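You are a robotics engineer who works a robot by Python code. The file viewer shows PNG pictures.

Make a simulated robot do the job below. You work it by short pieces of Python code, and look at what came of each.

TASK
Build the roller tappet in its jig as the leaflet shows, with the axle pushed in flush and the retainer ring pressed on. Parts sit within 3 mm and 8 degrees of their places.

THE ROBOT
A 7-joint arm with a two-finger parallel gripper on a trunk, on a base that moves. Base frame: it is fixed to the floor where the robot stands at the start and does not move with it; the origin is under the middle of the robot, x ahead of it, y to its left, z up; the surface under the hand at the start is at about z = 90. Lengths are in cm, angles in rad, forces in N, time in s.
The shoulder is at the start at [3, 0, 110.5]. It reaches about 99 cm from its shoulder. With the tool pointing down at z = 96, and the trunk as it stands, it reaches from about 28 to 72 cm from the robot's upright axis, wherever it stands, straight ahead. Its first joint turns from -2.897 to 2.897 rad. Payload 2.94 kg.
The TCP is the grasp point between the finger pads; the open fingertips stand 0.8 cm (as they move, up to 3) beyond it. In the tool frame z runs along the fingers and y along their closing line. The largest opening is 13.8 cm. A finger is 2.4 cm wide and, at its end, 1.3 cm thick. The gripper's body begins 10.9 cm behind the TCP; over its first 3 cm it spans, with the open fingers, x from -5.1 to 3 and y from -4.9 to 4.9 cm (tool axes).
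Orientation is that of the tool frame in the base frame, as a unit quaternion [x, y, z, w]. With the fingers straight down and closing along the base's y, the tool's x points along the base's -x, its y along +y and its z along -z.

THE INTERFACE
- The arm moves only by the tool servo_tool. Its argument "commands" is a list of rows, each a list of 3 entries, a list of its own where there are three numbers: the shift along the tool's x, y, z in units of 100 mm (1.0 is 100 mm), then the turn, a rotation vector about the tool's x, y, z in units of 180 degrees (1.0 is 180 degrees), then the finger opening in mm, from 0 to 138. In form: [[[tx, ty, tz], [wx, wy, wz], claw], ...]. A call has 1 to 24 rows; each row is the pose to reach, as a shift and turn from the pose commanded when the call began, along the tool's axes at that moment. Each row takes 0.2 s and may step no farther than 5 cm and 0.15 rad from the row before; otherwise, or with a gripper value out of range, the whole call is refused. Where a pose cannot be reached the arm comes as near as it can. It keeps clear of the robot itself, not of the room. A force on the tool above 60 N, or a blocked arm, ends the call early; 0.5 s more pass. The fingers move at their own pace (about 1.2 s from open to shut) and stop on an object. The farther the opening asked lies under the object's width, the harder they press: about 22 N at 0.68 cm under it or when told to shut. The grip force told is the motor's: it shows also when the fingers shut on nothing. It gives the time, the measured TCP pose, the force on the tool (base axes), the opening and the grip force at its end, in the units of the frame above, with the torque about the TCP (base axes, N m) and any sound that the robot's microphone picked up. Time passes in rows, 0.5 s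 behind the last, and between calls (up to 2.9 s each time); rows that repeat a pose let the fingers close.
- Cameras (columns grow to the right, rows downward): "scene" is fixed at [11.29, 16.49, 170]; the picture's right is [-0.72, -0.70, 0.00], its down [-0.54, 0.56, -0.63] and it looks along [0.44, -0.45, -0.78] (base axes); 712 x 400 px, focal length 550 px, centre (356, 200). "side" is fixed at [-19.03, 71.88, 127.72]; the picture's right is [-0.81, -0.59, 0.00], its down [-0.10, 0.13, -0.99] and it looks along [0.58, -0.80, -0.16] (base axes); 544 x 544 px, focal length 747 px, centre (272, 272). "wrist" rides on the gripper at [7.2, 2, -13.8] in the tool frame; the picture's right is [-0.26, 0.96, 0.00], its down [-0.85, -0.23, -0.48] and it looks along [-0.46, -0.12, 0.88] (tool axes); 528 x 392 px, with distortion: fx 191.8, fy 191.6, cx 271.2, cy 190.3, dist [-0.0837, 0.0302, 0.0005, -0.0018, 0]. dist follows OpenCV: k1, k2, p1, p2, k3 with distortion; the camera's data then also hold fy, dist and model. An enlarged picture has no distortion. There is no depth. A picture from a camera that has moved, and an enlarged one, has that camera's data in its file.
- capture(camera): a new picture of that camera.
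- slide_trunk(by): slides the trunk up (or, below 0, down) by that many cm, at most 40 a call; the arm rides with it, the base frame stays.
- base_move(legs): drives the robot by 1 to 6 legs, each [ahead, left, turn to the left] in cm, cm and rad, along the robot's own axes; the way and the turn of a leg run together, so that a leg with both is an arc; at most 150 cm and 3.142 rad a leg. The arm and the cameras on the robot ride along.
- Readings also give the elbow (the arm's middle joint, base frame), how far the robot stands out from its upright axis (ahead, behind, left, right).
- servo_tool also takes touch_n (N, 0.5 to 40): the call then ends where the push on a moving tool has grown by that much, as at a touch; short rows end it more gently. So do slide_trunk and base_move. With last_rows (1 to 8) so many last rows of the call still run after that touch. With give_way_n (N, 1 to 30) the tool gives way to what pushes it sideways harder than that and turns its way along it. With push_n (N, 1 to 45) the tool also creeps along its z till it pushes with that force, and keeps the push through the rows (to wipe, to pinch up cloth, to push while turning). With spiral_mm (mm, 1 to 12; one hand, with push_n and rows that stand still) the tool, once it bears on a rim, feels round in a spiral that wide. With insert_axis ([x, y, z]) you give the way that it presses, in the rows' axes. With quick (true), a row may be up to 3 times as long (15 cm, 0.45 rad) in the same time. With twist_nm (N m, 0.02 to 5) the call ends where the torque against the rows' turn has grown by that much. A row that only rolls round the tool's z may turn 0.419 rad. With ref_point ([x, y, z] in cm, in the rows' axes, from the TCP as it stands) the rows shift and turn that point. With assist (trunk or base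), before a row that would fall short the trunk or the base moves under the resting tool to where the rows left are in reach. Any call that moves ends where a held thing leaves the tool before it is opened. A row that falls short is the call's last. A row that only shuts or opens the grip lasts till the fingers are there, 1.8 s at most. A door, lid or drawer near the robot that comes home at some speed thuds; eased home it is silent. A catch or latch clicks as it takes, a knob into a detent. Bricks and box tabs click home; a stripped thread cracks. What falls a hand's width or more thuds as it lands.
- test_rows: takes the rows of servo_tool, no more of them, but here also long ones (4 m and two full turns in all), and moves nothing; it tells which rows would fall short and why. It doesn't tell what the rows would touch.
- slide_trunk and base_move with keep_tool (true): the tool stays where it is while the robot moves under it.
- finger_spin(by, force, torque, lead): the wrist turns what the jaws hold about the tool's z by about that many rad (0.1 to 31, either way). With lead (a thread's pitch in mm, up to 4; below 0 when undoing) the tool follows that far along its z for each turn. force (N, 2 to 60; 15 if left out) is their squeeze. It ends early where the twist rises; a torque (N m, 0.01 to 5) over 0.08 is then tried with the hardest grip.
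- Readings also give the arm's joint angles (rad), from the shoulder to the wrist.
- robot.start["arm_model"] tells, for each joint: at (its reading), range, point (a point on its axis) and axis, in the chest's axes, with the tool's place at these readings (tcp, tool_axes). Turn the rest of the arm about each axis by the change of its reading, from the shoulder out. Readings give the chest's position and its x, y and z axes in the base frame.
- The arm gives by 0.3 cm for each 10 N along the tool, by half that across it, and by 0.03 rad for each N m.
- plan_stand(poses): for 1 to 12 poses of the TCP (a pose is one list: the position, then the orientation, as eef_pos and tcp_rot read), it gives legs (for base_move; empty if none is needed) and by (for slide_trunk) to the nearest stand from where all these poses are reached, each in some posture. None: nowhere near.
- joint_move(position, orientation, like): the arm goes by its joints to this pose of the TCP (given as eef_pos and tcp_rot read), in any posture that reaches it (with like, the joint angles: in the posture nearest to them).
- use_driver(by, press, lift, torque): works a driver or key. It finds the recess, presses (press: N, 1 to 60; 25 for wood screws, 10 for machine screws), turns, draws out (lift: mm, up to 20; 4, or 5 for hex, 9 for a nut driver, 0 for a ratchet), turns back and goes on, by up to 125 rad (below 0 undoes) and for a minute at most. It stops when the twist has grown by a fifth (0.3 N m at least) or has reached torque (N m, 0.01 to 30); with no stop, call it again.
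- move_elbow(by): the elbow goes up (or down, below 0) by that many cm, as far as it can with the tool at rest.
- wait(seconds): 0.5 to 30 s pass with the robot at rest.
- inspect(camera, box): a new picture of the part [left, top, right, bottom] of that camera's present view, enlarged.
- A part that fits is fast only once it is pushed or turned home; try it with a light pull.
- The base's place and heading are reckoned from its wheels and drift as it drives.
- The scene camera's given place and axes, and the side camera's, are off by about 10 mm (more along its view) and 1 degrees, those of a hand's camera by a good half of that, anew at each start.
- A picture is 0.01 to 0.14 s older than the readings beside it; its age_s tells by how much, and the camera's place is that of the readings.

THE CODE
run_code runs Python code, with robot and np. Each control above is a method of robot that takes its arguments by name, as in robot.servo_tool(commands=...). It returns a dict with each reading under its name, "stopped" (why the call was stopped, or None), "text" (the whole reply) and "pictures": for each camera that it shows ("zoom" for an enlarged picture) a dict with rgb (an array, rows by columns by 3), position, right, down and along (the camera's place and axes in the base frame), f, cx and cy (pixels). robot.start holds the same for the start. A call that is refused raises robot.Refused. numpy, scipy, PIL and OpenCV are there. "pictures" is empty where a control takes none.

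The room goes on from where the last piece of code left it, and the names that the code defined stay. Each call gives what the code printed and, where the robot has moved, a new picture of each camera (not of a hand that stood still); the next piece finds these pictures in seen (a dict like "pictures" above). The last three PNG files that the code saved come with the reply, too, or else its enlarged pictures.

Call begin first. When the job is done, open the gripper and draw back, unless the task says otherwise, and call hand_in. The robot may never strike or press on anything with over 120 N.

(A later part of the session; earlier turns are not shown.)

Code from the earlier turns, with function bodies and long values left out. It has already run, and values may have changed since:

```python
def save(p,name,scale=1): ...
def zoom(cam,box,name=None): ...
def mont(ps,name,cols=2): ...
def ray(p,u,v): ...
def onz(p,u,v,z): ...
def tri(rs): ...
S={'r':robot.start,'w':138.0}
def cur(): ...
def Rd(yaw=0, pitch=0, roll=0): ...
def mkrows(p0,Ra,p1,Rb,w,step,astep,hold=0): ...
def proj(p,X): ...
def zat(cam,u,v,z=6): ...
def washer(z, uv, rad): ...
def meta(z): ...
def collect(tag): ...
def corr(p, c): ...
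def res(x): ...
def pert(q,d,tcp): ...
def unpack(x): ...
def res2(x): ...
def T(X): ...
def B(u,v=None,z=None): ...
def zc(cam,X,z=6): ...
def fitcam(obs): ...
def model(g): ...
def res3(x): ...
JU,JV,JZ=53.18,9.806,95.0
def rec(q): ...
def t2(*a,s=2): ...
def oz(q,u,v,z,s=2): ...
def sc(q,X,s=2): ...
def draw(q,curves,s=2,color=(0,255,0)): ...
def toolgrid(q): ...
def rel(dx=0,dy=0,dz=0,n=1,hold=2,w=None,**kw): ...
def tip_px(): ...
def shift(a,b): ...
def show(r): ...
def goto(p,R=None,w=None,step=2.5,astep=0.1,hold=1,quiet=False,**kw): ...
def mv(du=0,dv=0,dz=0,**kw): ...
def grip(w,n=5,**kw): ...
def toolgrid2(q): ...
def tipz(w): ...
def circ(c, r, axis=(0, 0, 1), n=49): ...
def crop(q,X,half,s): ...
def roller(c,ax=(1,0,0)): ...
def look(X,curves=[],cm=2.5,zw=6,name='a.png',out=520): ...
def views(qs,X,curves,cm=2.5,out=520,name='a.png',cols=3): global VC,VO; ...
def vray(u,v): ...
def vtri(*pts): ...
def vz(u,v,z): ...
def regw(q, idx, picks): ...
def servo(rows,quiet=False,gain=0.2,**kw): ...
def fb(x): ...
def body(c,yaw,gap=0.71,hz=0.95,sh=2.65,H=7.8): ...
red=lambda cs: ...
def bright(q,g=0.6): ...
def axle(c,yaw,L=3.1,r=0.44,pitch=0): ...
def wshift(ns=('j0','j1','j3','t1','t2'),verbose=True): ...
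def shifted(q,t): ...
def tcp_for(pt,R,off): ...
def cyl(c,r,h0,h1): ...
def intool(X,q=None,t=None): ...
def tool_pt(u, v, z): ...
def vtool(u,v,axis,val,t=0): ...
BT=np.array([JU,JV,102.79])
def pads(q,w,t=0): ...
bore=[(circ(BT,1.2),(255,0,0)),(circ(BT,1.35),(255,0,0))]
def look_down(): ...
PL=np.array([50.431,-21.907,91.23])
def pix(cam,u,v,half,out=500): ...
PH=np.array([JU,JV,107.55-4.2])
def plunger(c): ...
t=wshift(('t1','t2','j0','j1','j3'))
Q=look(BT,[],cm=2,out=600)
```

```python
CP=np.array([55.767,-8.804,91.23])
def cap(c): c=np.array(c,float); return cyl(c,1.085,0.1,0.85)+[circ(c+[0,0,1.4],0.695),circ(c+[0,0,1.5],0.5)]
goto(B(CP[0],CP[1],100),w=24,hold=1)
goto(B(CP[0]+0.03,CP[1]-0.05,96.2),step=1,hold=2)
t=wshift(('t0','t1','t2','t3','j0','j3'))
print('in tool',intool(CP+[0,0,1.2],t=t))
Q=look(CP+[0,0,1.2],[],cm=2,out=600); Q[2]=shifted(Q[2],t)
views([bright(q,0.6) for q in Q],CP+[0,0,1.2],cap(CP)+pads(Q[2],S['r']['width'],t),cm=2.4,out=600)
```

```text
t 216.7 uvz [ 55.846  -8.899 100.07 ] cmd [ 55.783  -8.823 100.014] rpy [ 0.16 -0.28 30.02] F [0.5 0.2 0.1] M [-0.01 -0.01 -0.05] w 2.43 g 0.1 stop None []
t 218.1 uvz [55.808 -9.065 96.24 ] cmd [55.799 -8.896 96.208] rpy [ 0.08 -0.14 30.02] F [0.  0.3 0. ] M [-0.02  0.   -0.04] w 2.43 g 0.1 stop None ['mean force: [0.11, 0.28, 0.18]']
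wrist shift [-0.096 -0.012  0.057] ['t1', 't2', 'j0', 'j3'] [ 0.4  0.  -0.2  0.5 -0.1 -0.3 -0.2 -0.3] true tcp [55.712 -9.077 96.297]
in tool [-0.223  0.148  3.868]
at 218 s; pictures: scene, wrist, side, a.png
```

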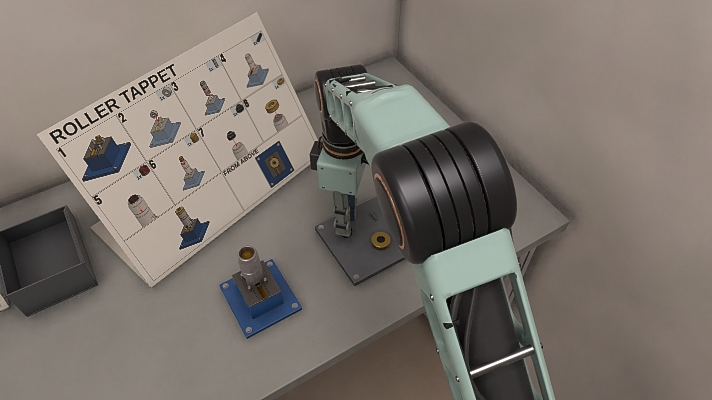

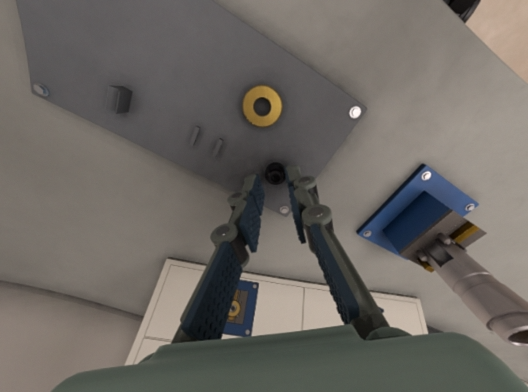

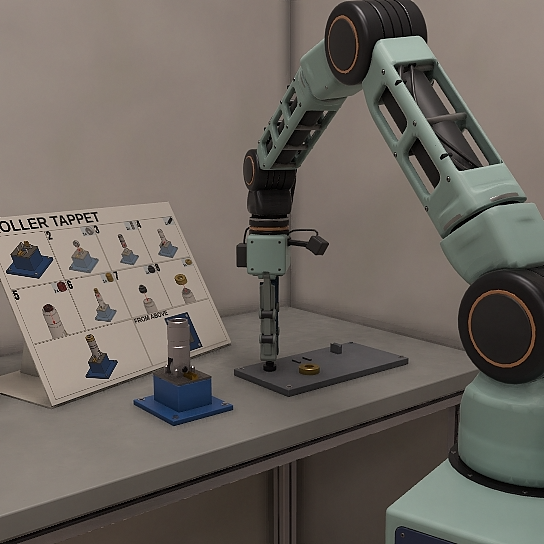

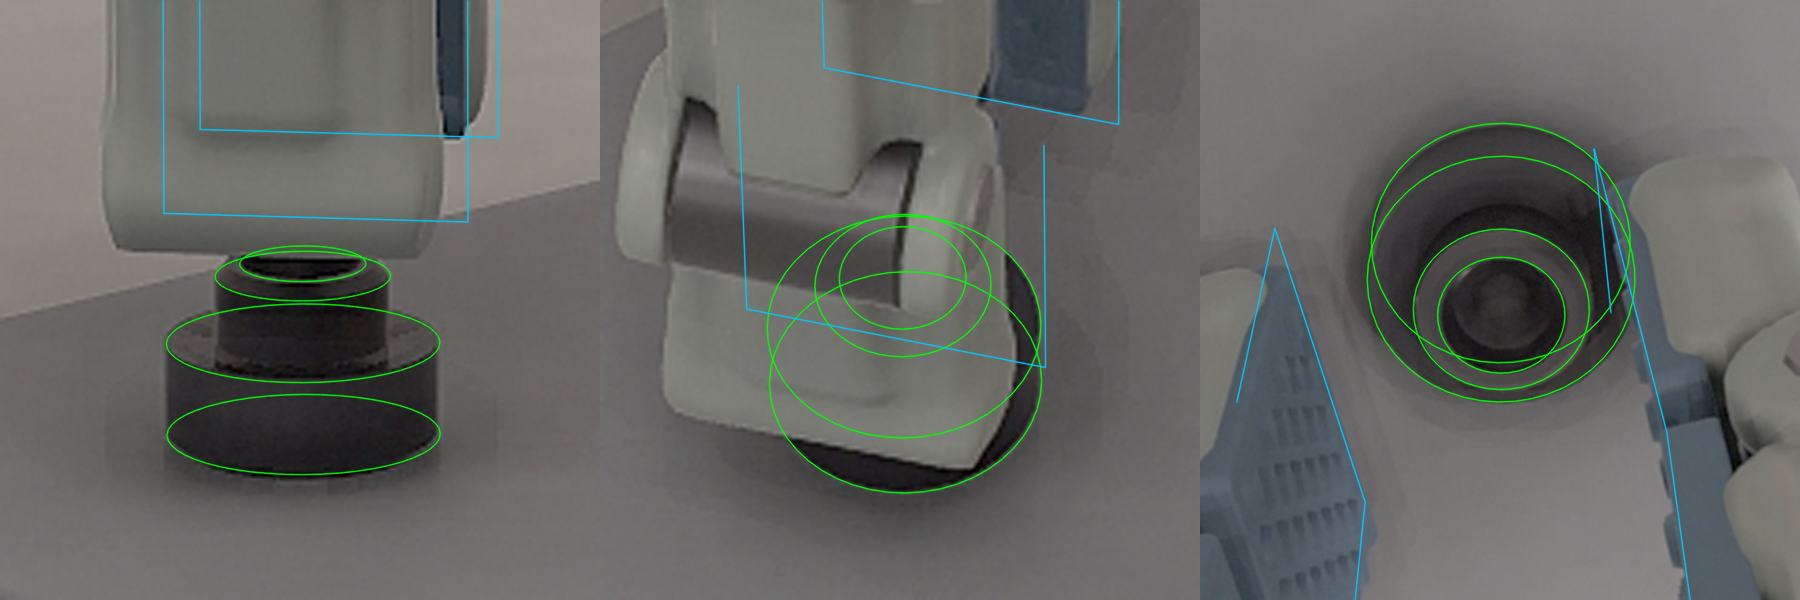

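```python
goto(S['cp']+S['cR'].apply([0.03,0.07,1.3]),gain=0,step=0.2,hold=2,touch_n=3)
servo([[[0,0,0],[0,0,0],w] for w in (20,17,14,11,8,7,7,7)])
Q=look(CP+[0,0,1.2],cap(CP),cm=2.4,out=600,name='b.png')
mv(dz=1.5,step=0.5); mv(dz=6,step=1.5,hold=0)
goto(B(54,-3,109),hold=0)
goto(B(JU,JV,109),hold=1)
goto(B(JU,JV,107.0),step=0.5,hold=3,touch_n=3)
t=wshift(('t1','t2','j0','j1','j3'))
BT=np.array([JU+0.03,JV+0.02,102.78]); bore=[(circ(BT,1.2),(255,0,0)),(circ(BT-[0,0,0.1],1.41),(255,0,0))]
Q=look(BT+[0,0,0.5],[],cm=2,out=600); Q[2]=shifted(Q[2],t)
CH=np.array([BT[0],BT[1],107-3.72])
views([bright(q,0.7) for q in Q],BT+[0,0,0.8],cap(CH)+bore,cm=2.2,out=600)
```

```text
t 220.1 uvz [55.817 -8.907 94.81 ] cmd [55.73  -8.864 94.908] rpy [ 0.08 -0.14 30.02] F [-0.2  0.4 -0.6] M [-0.01  0.02  0.01] w 2.43 g 0.0 stop None ['mean force: [0.13, -0.12, 0.25]']
t 222.1 uvz [55.808 -8.91  95.   ] cmd [55.73  -8.864 94.908] rpy [ 0.16 -0.28 30.02] F [-0.5  0.1 -0.2] M [-0.01  0.01  0.01] w 1.39 g 16.7 stop None ['mean force: [-0.11, 0.06, 0.07]']
t 223.4 uvz [55.726 -8.838 96.47 ] cmd [55.73  -8.864 96.408] rpy [ 0.16 -0.28 30.02] F [ 0.1 -0.8 -0.5] M [0.04 0.   0.01] w 1.39 g 16.4 stop None []
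t 224.8 uvz [ 55.731  -8.857 102.49 ] cmd [ 55.73   -8.864 102.408] rpy [ 0.16 -0.28 30.02] F [1.1 0.5 0.4] M [ 0.01 -0.02  0.01] w 1.39 g 16.5 stop None []
t 226.0 uvz [ 54.141  -2.844 108.97 ] cmd [ 54.028  -2.969 108.994] rpy [ 0.08 -0.14 30.02] F [ 0.9  0.1 -0.5] M [ 0.03  0.01 -0.01] w 1.39 g 16.9 stop None []
t 227.5 uvz [ 53.246  10.002 109.01 ] cmd [ 53.193   9.845 109.002] rpy [ 0.08 -0.14 30.02] F [-0.3 -0.6  0.2] M [-0.01 -0.01  0.  ] w 1.39 g 16.6 stop None []
t 229.3 uvz [ 53.145   9.799 106.87 ] cmd [ 53.173   9.805 106.974] rpy [ 0.16 -0.28 30.02] F [ 0.5 -0.5  0.3] M [0.01 0.   0.01] w 1.39 g 17.1 stop None ['mean force: [0.41, -0.05, -0.29]']
wrist shift [-0.027 -0.003 -0.077] ['t1', 't2', 'j0', 'j1', 'j3'] [-0.2  0.1  0.5  0.1 -0.4 -0.1  0.4 -0.  -0.2 -0.2] true tcp [ 53.118   9.796 106.793]
at 229 s; pictures: scene, wrist, side, b.png, a.png
```

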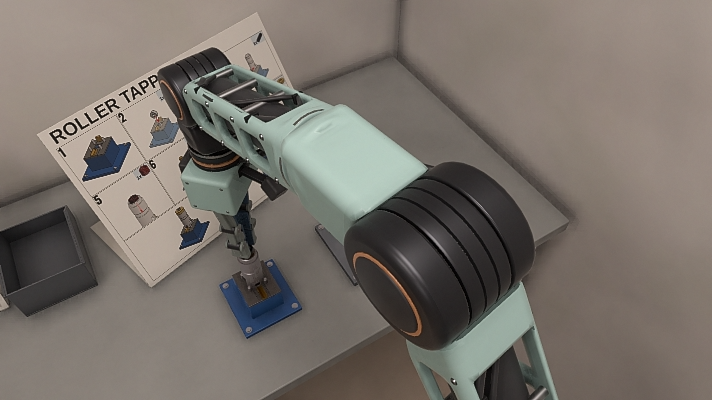

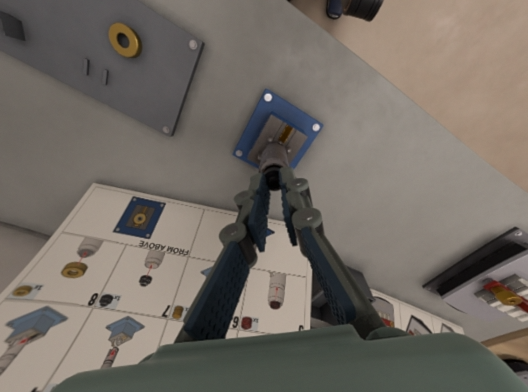

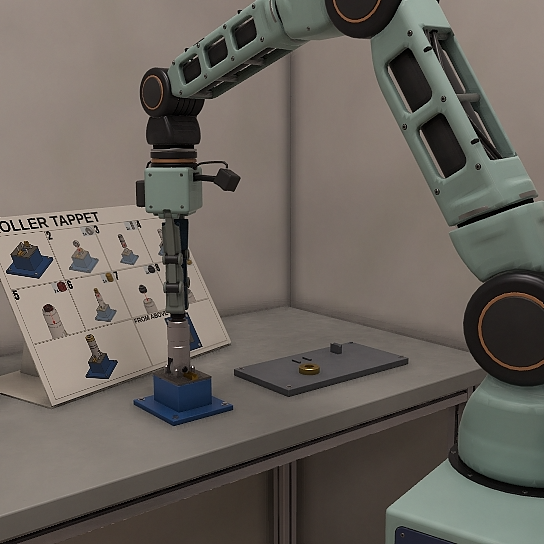

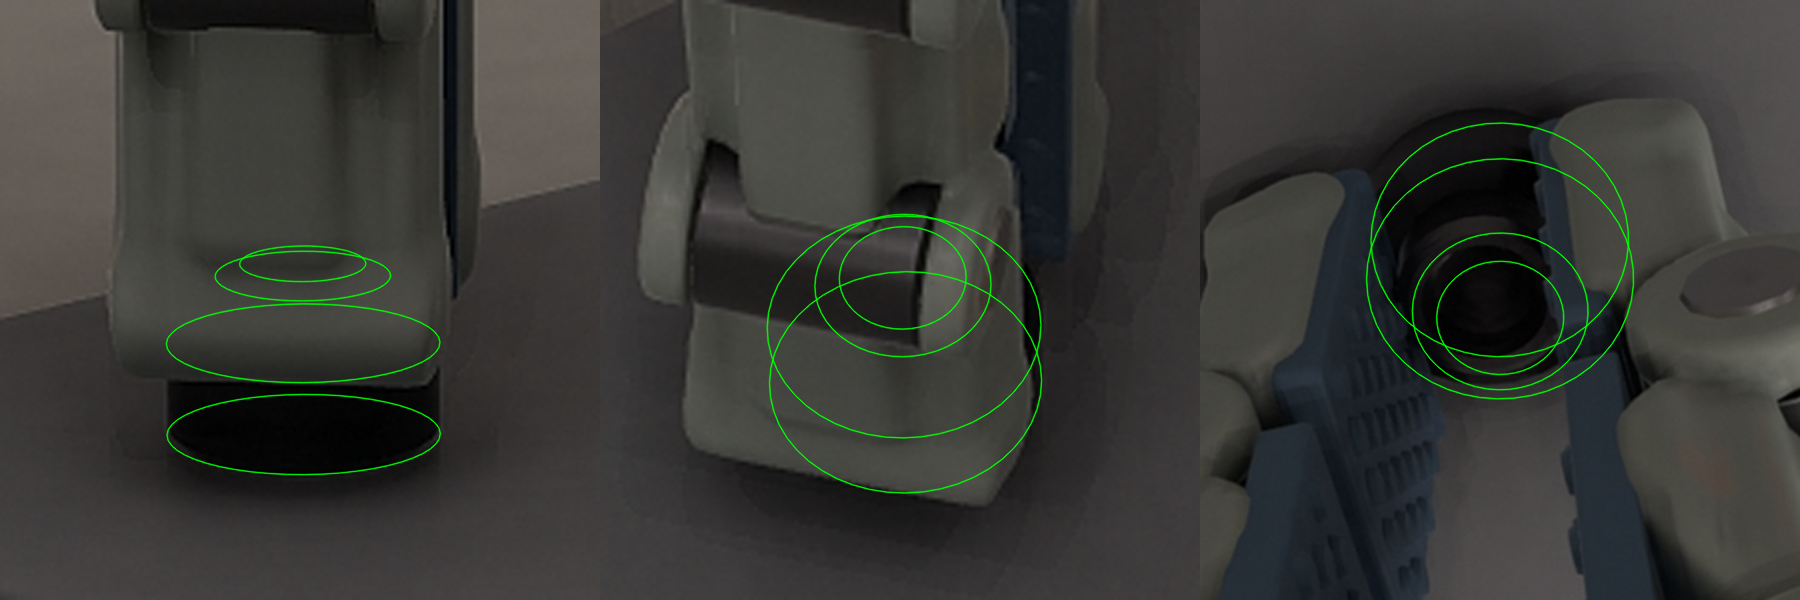

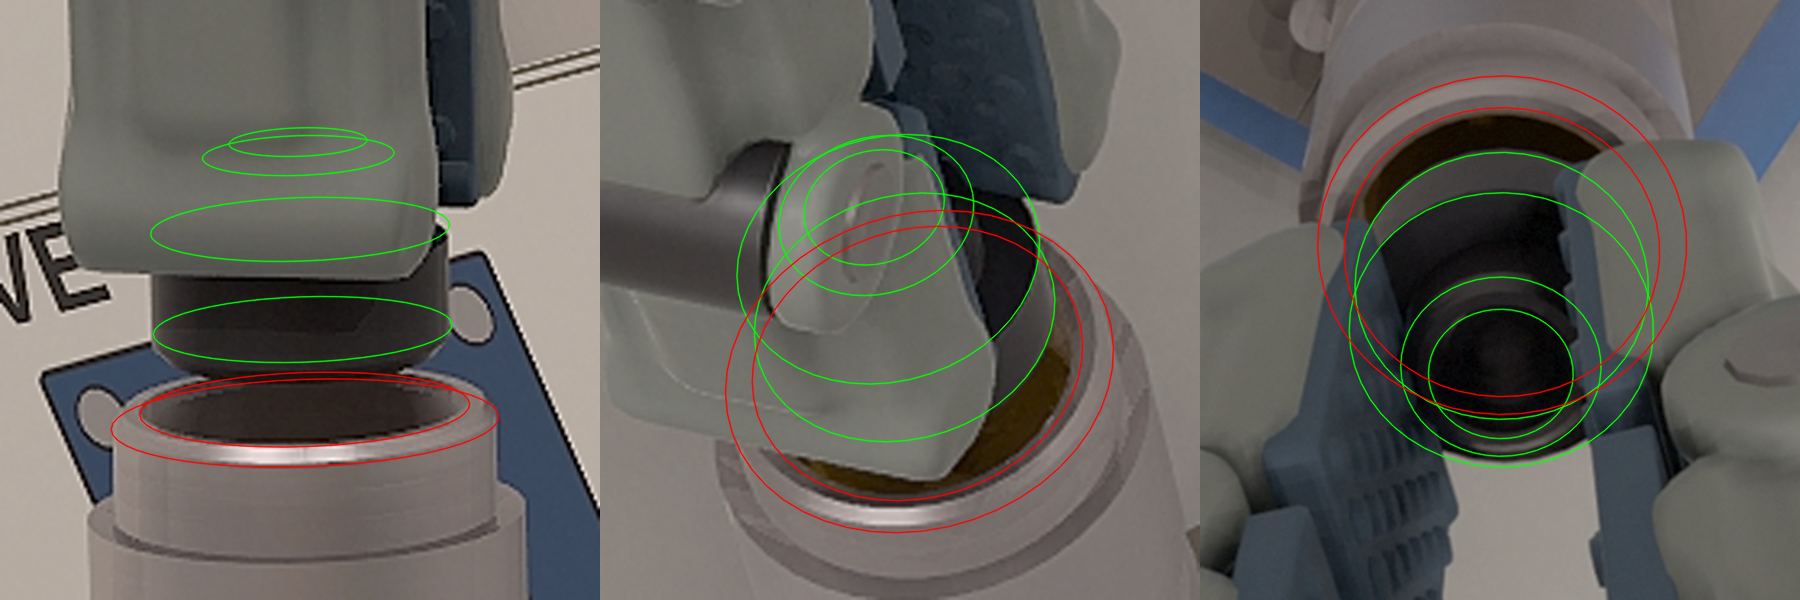

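```python
goto(S['cp']+S['cR'].apply([0.01,-0.02,0.3]),gain=0,step=0.1,touch_n=3)
r=mv(dz=-1.2,step=0.07,hold=2,touch_n=2.5)
Q=look(BT+[0,0,0.3],bore,cm=2.4,out=600)
```

```text
t 230.5 uvz [ 53.165   9.877 106.58 ] cmd [ 53.18    9.784 106.674] rpy [ 0.16 -0.28 30.02] F [0.8 0.1 0.5] M [-0.04 -0.   -0.01] w 1.39 g 16.9 stop None []
t 234.4 uvz [ 53.297   9.695 105.66 ] cmd [ 53.18    9.784 105.66 ] rpy [ 0.16 -0.28 30.02] F [-1.   0.  -0.3] M [-0.01 -0.02 -0.01] w 1.39 g 16.1 stop stopped in row 17: the force on the tool changed by as much as was asked; the commanded po ["stopped in row 17: the force on the tool changed by as much as was asked; the commanded pose now lies on the row's line, as far along as the tool got"]
at 234 s; pictures: scene, wrist, side, a.png
```

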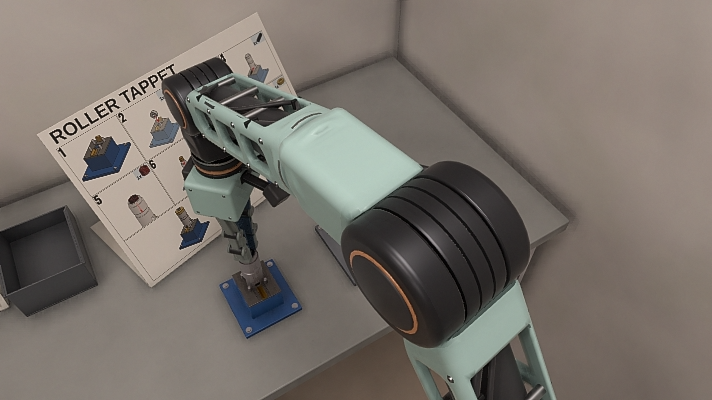

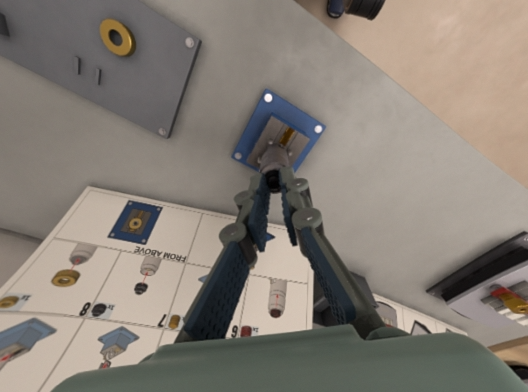

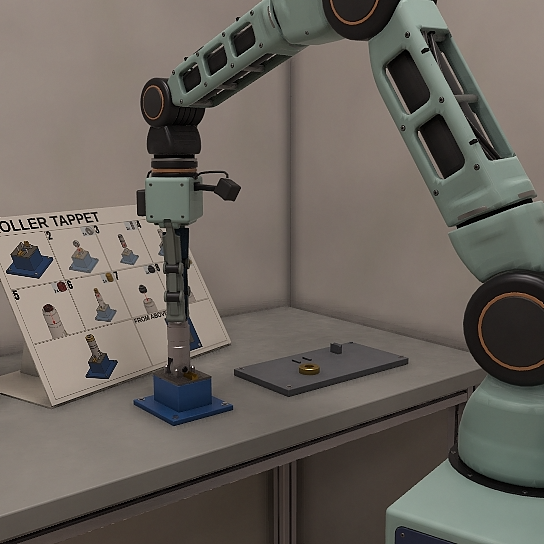

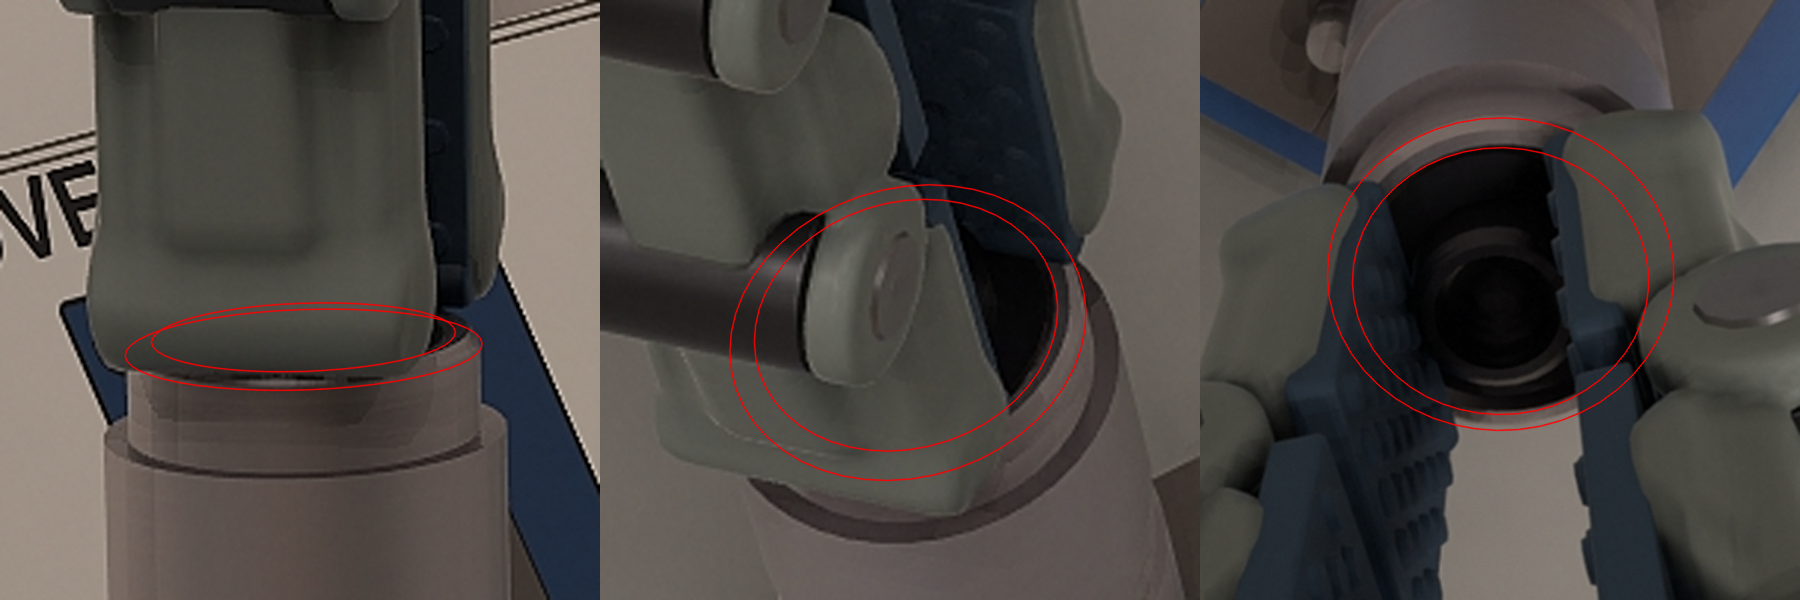

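```python
servo([[[0,0,-0.003*i],[0,0,0],w] for i,w in enumerate((11,15,20,20))])
mv(dz=2.5,step=0.7)
goto(B(52,0,109),w=44,hold=2)
CH=np.array([BT[0],BT[1],101.9])
Q=look(BT,cap(CH)+bore,cm=2.2,out=600,name='b.png')
views([bright(q,0.7) for q in Q[:2]],BT,[],cm=2.2,out=700)
```

```text
t 235.8 uvz [ 53.278   9.689 105.7  ] cmd [ 53.2     9.765 105.74 ] rpy [ 0.16 -0.28 30.02] F [-0.4 -0.4  1.2] M [-0.01  0.01 -0.04] w 1.99 g 0.0 stop None []
t 237.0 uvz [ 53.006   9.813 108.32 ] cmd [ 53.2     9.765 108.24 ] rpy [ 0.16 -0.28 30.02] F [-0.4 -0.3  0.1] M [ 0.01 -0.02 -0.01] w 1.99 g 0.1 stop None []
t 238.2 uvz [ 51.942   0.107 109.02 ] cmd [ 51.988   0.021 109.004] rpy [ 0.08 -0.14 30.13] F [ 0.5 -0.1  0.8] M [-0.03  0.01  0.04] w 4.42 g 0.1 stop None ['mean force: [-0.7, -0.73, -0.43]']
at 238 s; pictures: scene, wrist, side, b.png, a.png
```

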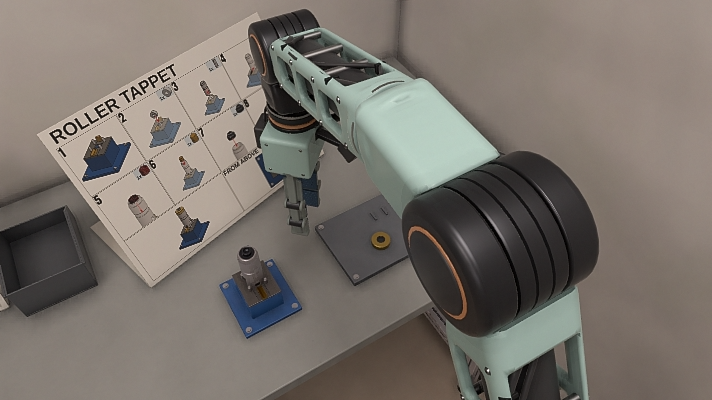

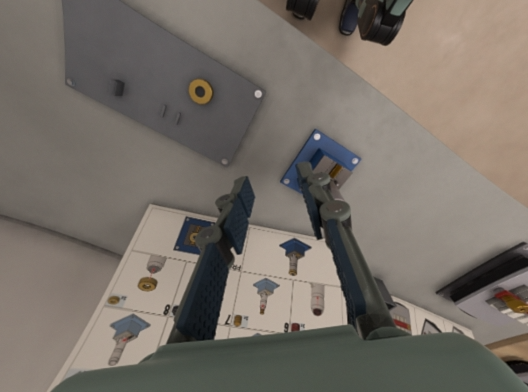

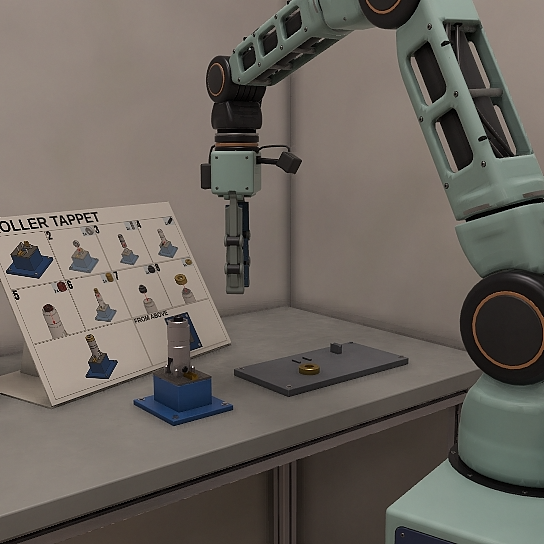

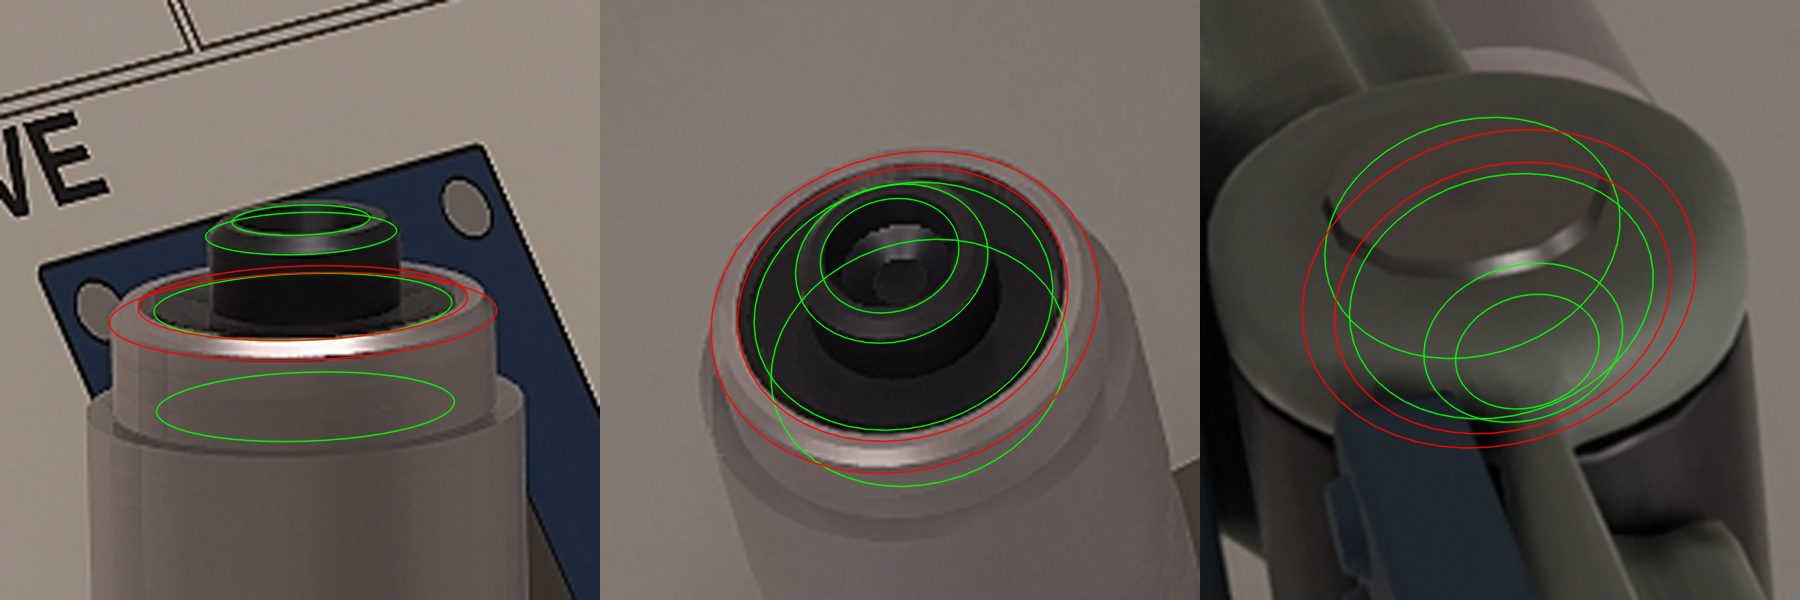

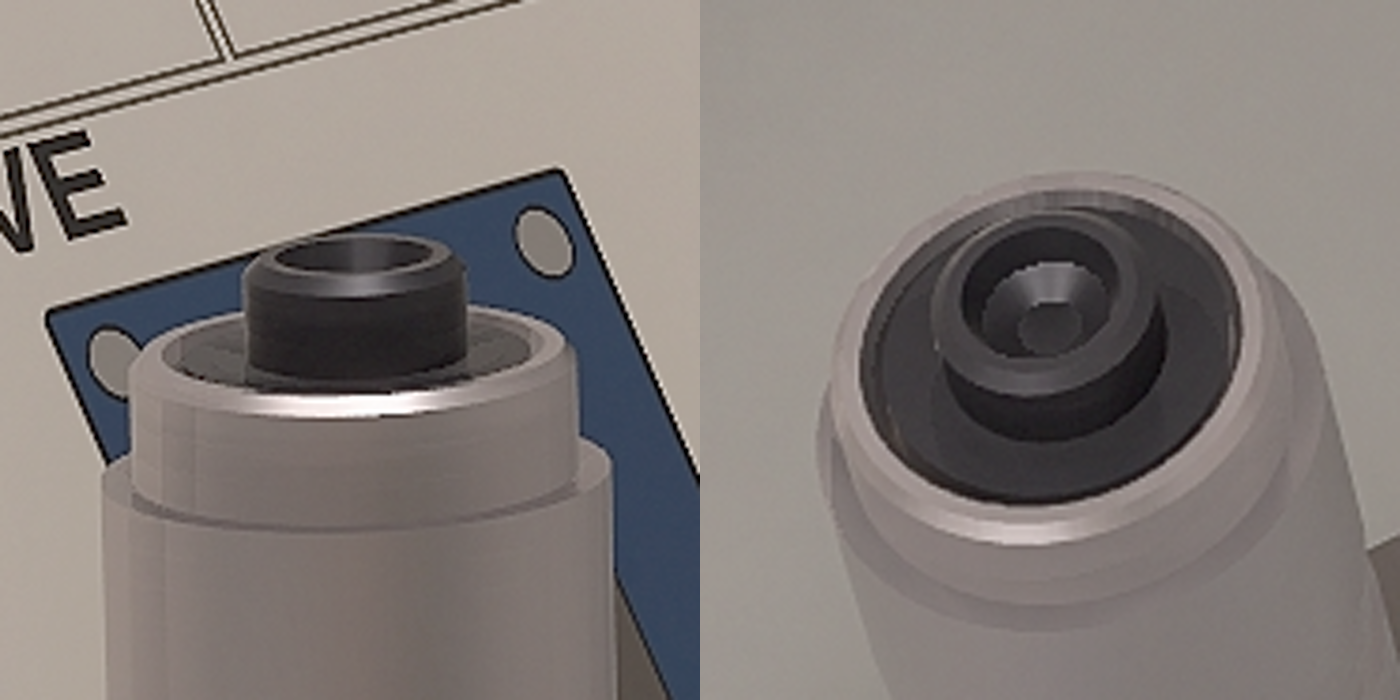

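```python
RG=np.array([50.871,-12.98,91.23])
def ring(c): c=np.array(c,float); return cyl(c,1.67,0.03,0.92)+[circ(c+[0,0,1.01],0.775)]
goto(B(RG[0],RG[1],100),w=44,hold=1)
goto(B(RG[0]+0.03,RG[1]-0.05,95.6),step=1,hold=2)
t=wshift(('t0','t1','t2','t3','j0','j3'))
print('in tool',intool(RG+[0,0,0.6],t=t))
Q=look(RG+[0,0,0.8],[],cm=2,out=600); Q[2]=shifted(Q[2],t)
views([bright(q,0.8) for q in Q],RG+[0,0,0.9],ring(RG)+pads(Q[2],S['r']['width'],t),cm=3.2,out=600)
```

```text
t 240.3 uvz [ 50.833 -13.141  99.96 ] cmd [ 50.863 -13.012  99.992] rpy [ 0.11 -0.03 30.13] F [-0.7 -0.6  0.7] M [0.05 0.   0.01] w 4.42 g 0.1 stop None []
t 241.8 uvz [ 50.937 -13.103  95.78 ] cmd [ 50.908 -13.045  95.636] rpy [ 0.08 -0.14 30.13] F [-0.1  0.2  0.6] M [-0.02  0.01  0.02] w 4.42 g 0.1 stop None ['mean force: [-0.07, 0.42, -0.54]']
wrist shift [-0.01   0.208 -0.03 ] ['t1', 't2', 'j0'] [ 0.1  0.7  0.   0.1  0.  -0.8] true tcp [ 50.927 -12.895  95.75 ]
in tool [ 0.109 -0.026  3.92 ]
at 242 s; pictures: scene, wrist, side, a.png
```

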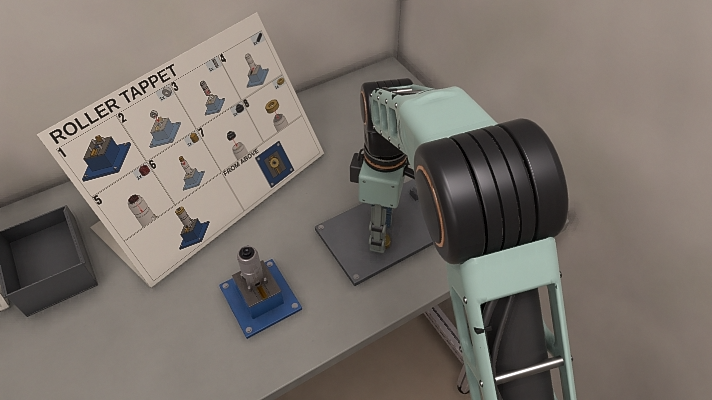

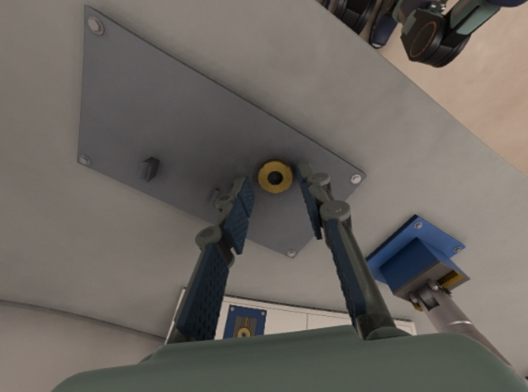

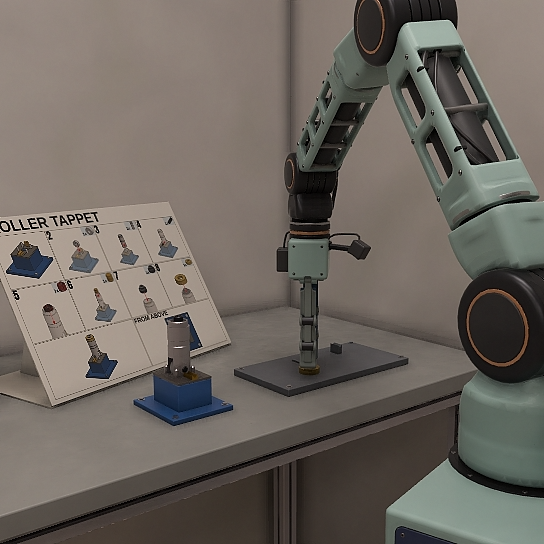

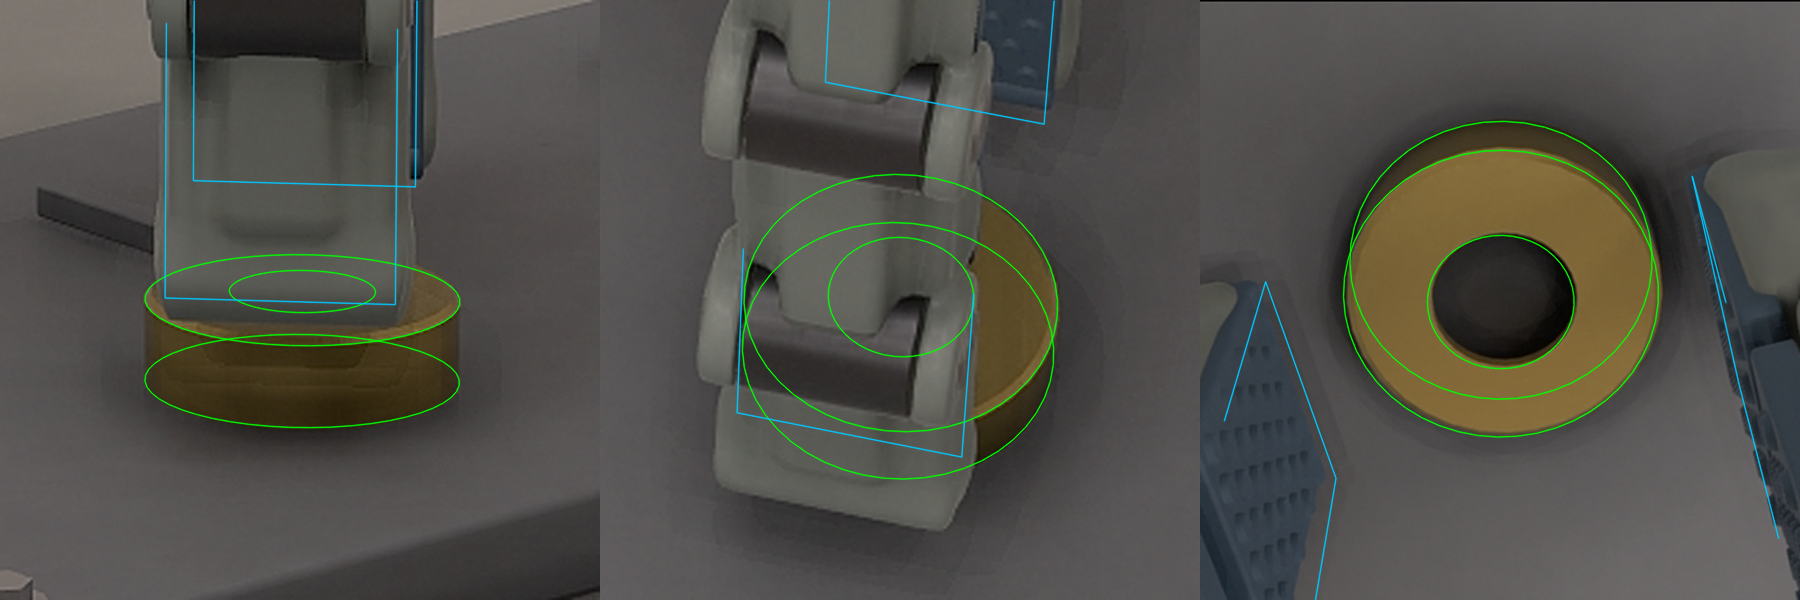

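```python
goto(S['cp']+S['cR'].apply([0.06,0.03,1.36]),gain=0,step=0.2,hold=2,touch_n=3)
servo([[[0,0,0],[0,0,0],w] for w in (40,36,33,30,27,24,24,24)])
Q=look(RG+[0,0,0.9],ring(RG),cm=3,out=600,name='b.png')
z_pick=S['cp'][2]
mv(dz=1.5,step=0.5); mv(dz=6,step=1.5,hold=0)
goto(B(52,-3,109),hold=0)
goto(B(JU,JV,109),hold=1)
goto(B(JU,JV,103.7+(z_pick-91.23)),step=0.5,hold=3,touch_n=3)
t=wshift(('t1','t2','j0','j1','j3'))
Q=look(BT+[0,0,0.8],[],cm=2,out=600); Q[2]=shifted(Q[2],t)
GH=np.array([BT[0],BT[1],103.7])
views([bright(q,0.8) for q in Q],BT+[0,0,0.8],ring(GH)+bore,cm=2.6,out=600)
```

```text
t 243.8 uvz [ 50.864 -13.102  94.37 ] cmd [ 50.845 -13.062  94.276] rpy [-0.03 -0.11 30.13] F [ 0.3 -0.3  0. ] M [-0.01 -0.    0.  ] w 4.42 g 0.0 stop None ['mean force: [0.24, 0.1, 0.33]']
t 246.0 uvz [ 50.871 -13.09   94.38 ] cmd [ 50.845 -13.062  94.276] rpy [-0.03 -0.11 30.13] F [ 0.2 -0.   0.3] M [0.01 0.02 0.01] w 3.3 g 21.4 stop None ['mean force: [0.0, 0.02, 0.05]']
t 247.2 uvz [ 50.855 -12.99   95.91 ] cmd [ 50.845 -13.062  95.776] rpy [ 0.11 -0.03 30.13] F [ 0.6  0.4 -1.1] M [-0.02 -0.01  0.  ] w 3.3 g 21.1 stop None []
t 248.7 uvz [ 50.862 -13.092 101.82 ] cmd [ 50.845 -13.062 101.776] rpy [-0.03 -0.11 30.13] F [ 0.8  0.2 -0.9] M [ 0.01 -0.02  0.  ] w 3.3 g 21.8 stop None []
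t 250.2 uvz [ 52.075  -2.901 109.08 ] cmd [ 52.015  -2.98  109.016] rpy [ 0.    0.   30.13] F [-0.5 -0.5  0.8] M [ 0.01 -0.02  0.02] w 3.3 g 21.5 stop None []
t 251.8 uvz [ 53.142   9.808 108.99 ] cmd [ 53.172   9.806 108.998] rpy [ 0.08 -0.14 30.13] F [ 0.1 -0.3  0. ] M [0.   0.02 0.  ] w 3.3 g 22.1 stop None []
t 253.6 uvz [ 53.102   9.767 106.61 ] cmd [ 53.164   9.798 106.719] rpy [-0.03 -0.11 30.13] F [-0.2 -1.2 -0.1] M [-0.04 -0.   -0.01] w 3.3 g 21.4 stop None ['mean force: [-0.04, -0.2, -0.23]']
wrist shift [0.087 0.092 0.012] ['t1', 't2', 'j0', 'j1', 'j3'] [-0.4  0.2  0.5  0.3 -0.2 -0.2  0.4 -0.3 -0.2  0.1] true tcp [ 53.189   9.858 106.622]
at 254 s; pictures: scene, wrist, side, b.png, a.png
```

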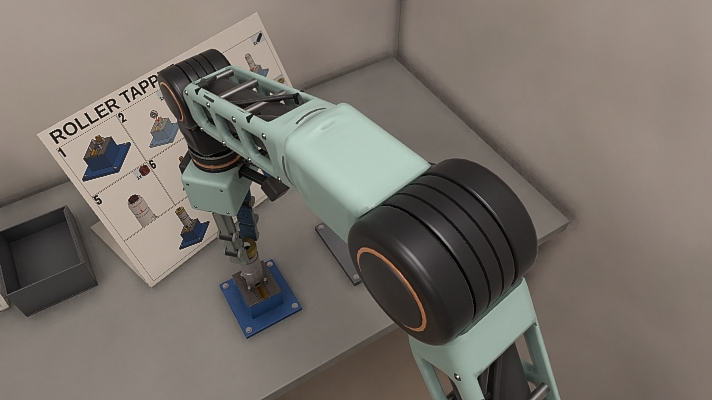

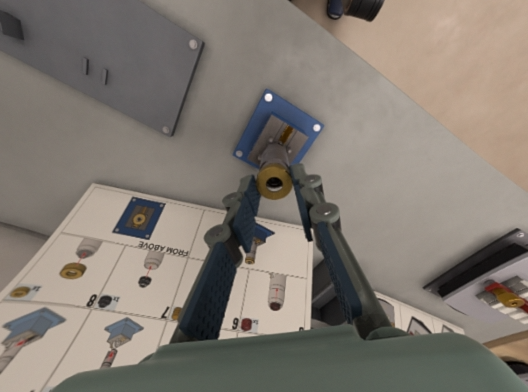

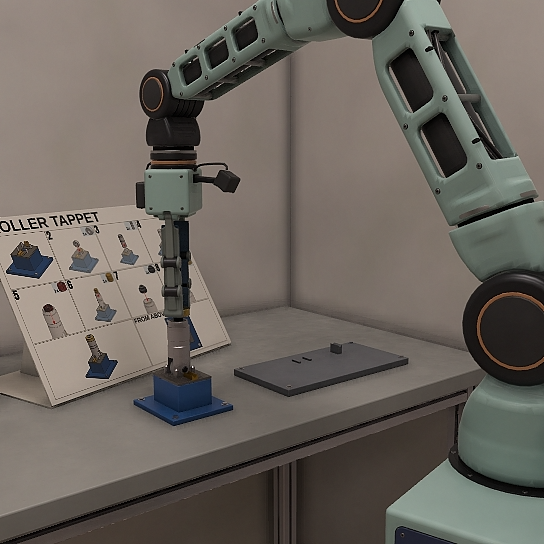

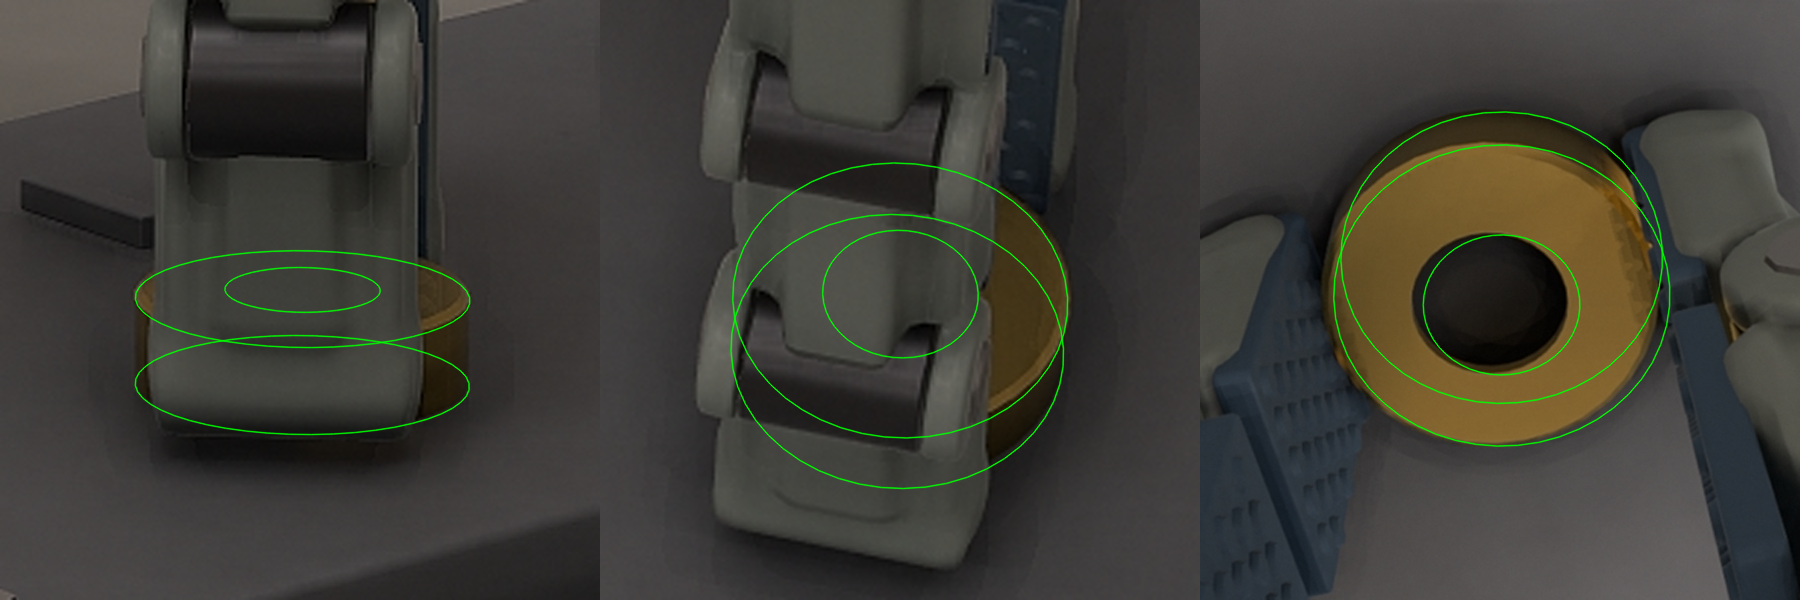

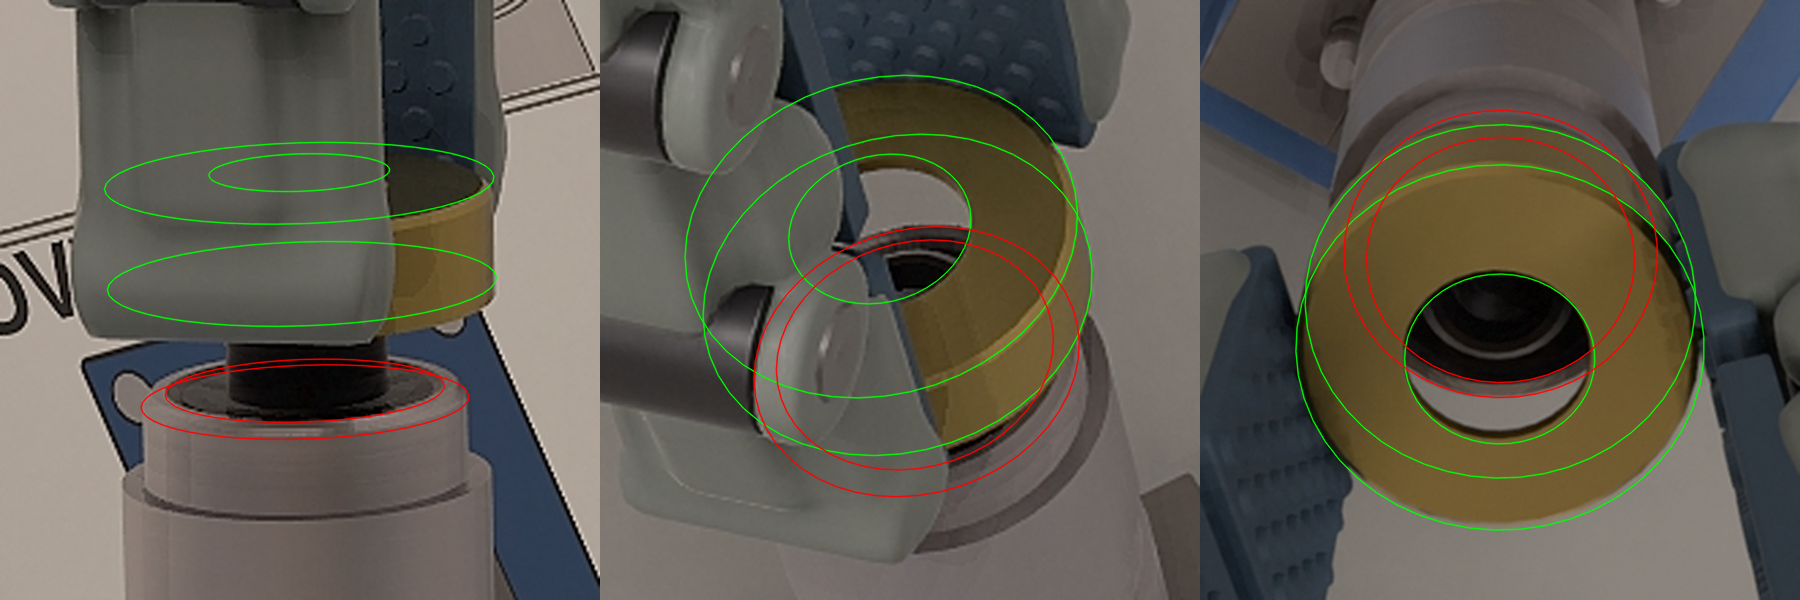

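```python
goto(S['cp']+S['cR'].apply([0.02,0,0.5]),gain=0,step=0.1,touch_n=3)
r=mv(dz=-1.3,step=0.065,hold=2,touch_n=4)
Q=look(BT+[0,0,0],ring([BT[0],BT[1],102.05]),cm=2.6,out=600)
```

```text
t 255.2 uvz [ 53.244   9.815 106.3  ] cmd [ 53.151   9.785 106.219] rpy [ 0.08 -0.14 30.13] F [-0.3 -0.6 -1. ] M [-0.    0.04 -0.01] w 3.3 g 21.5 stop None []
t 259.9 uvz [ 53.224   9.851 105.23 ] cmd [ 53.151   9.785 105.23 ] rpy [-0.03 -0.11 30.13] F [0.  0.3 0.8] M [ 0.03 -0.06  0.  ] w 3.3 g 21.4 stop stopped in row 21: the force on the tool changed by as much as was asked; the commanded po ['heard: snap', "stopped in row 21: the force on the tool changed by as much as was asked; the commanded pose now lies on the row's line, as far along as the tool got"]
at 260 s; pictures: scene, wrist, side, a.png
```

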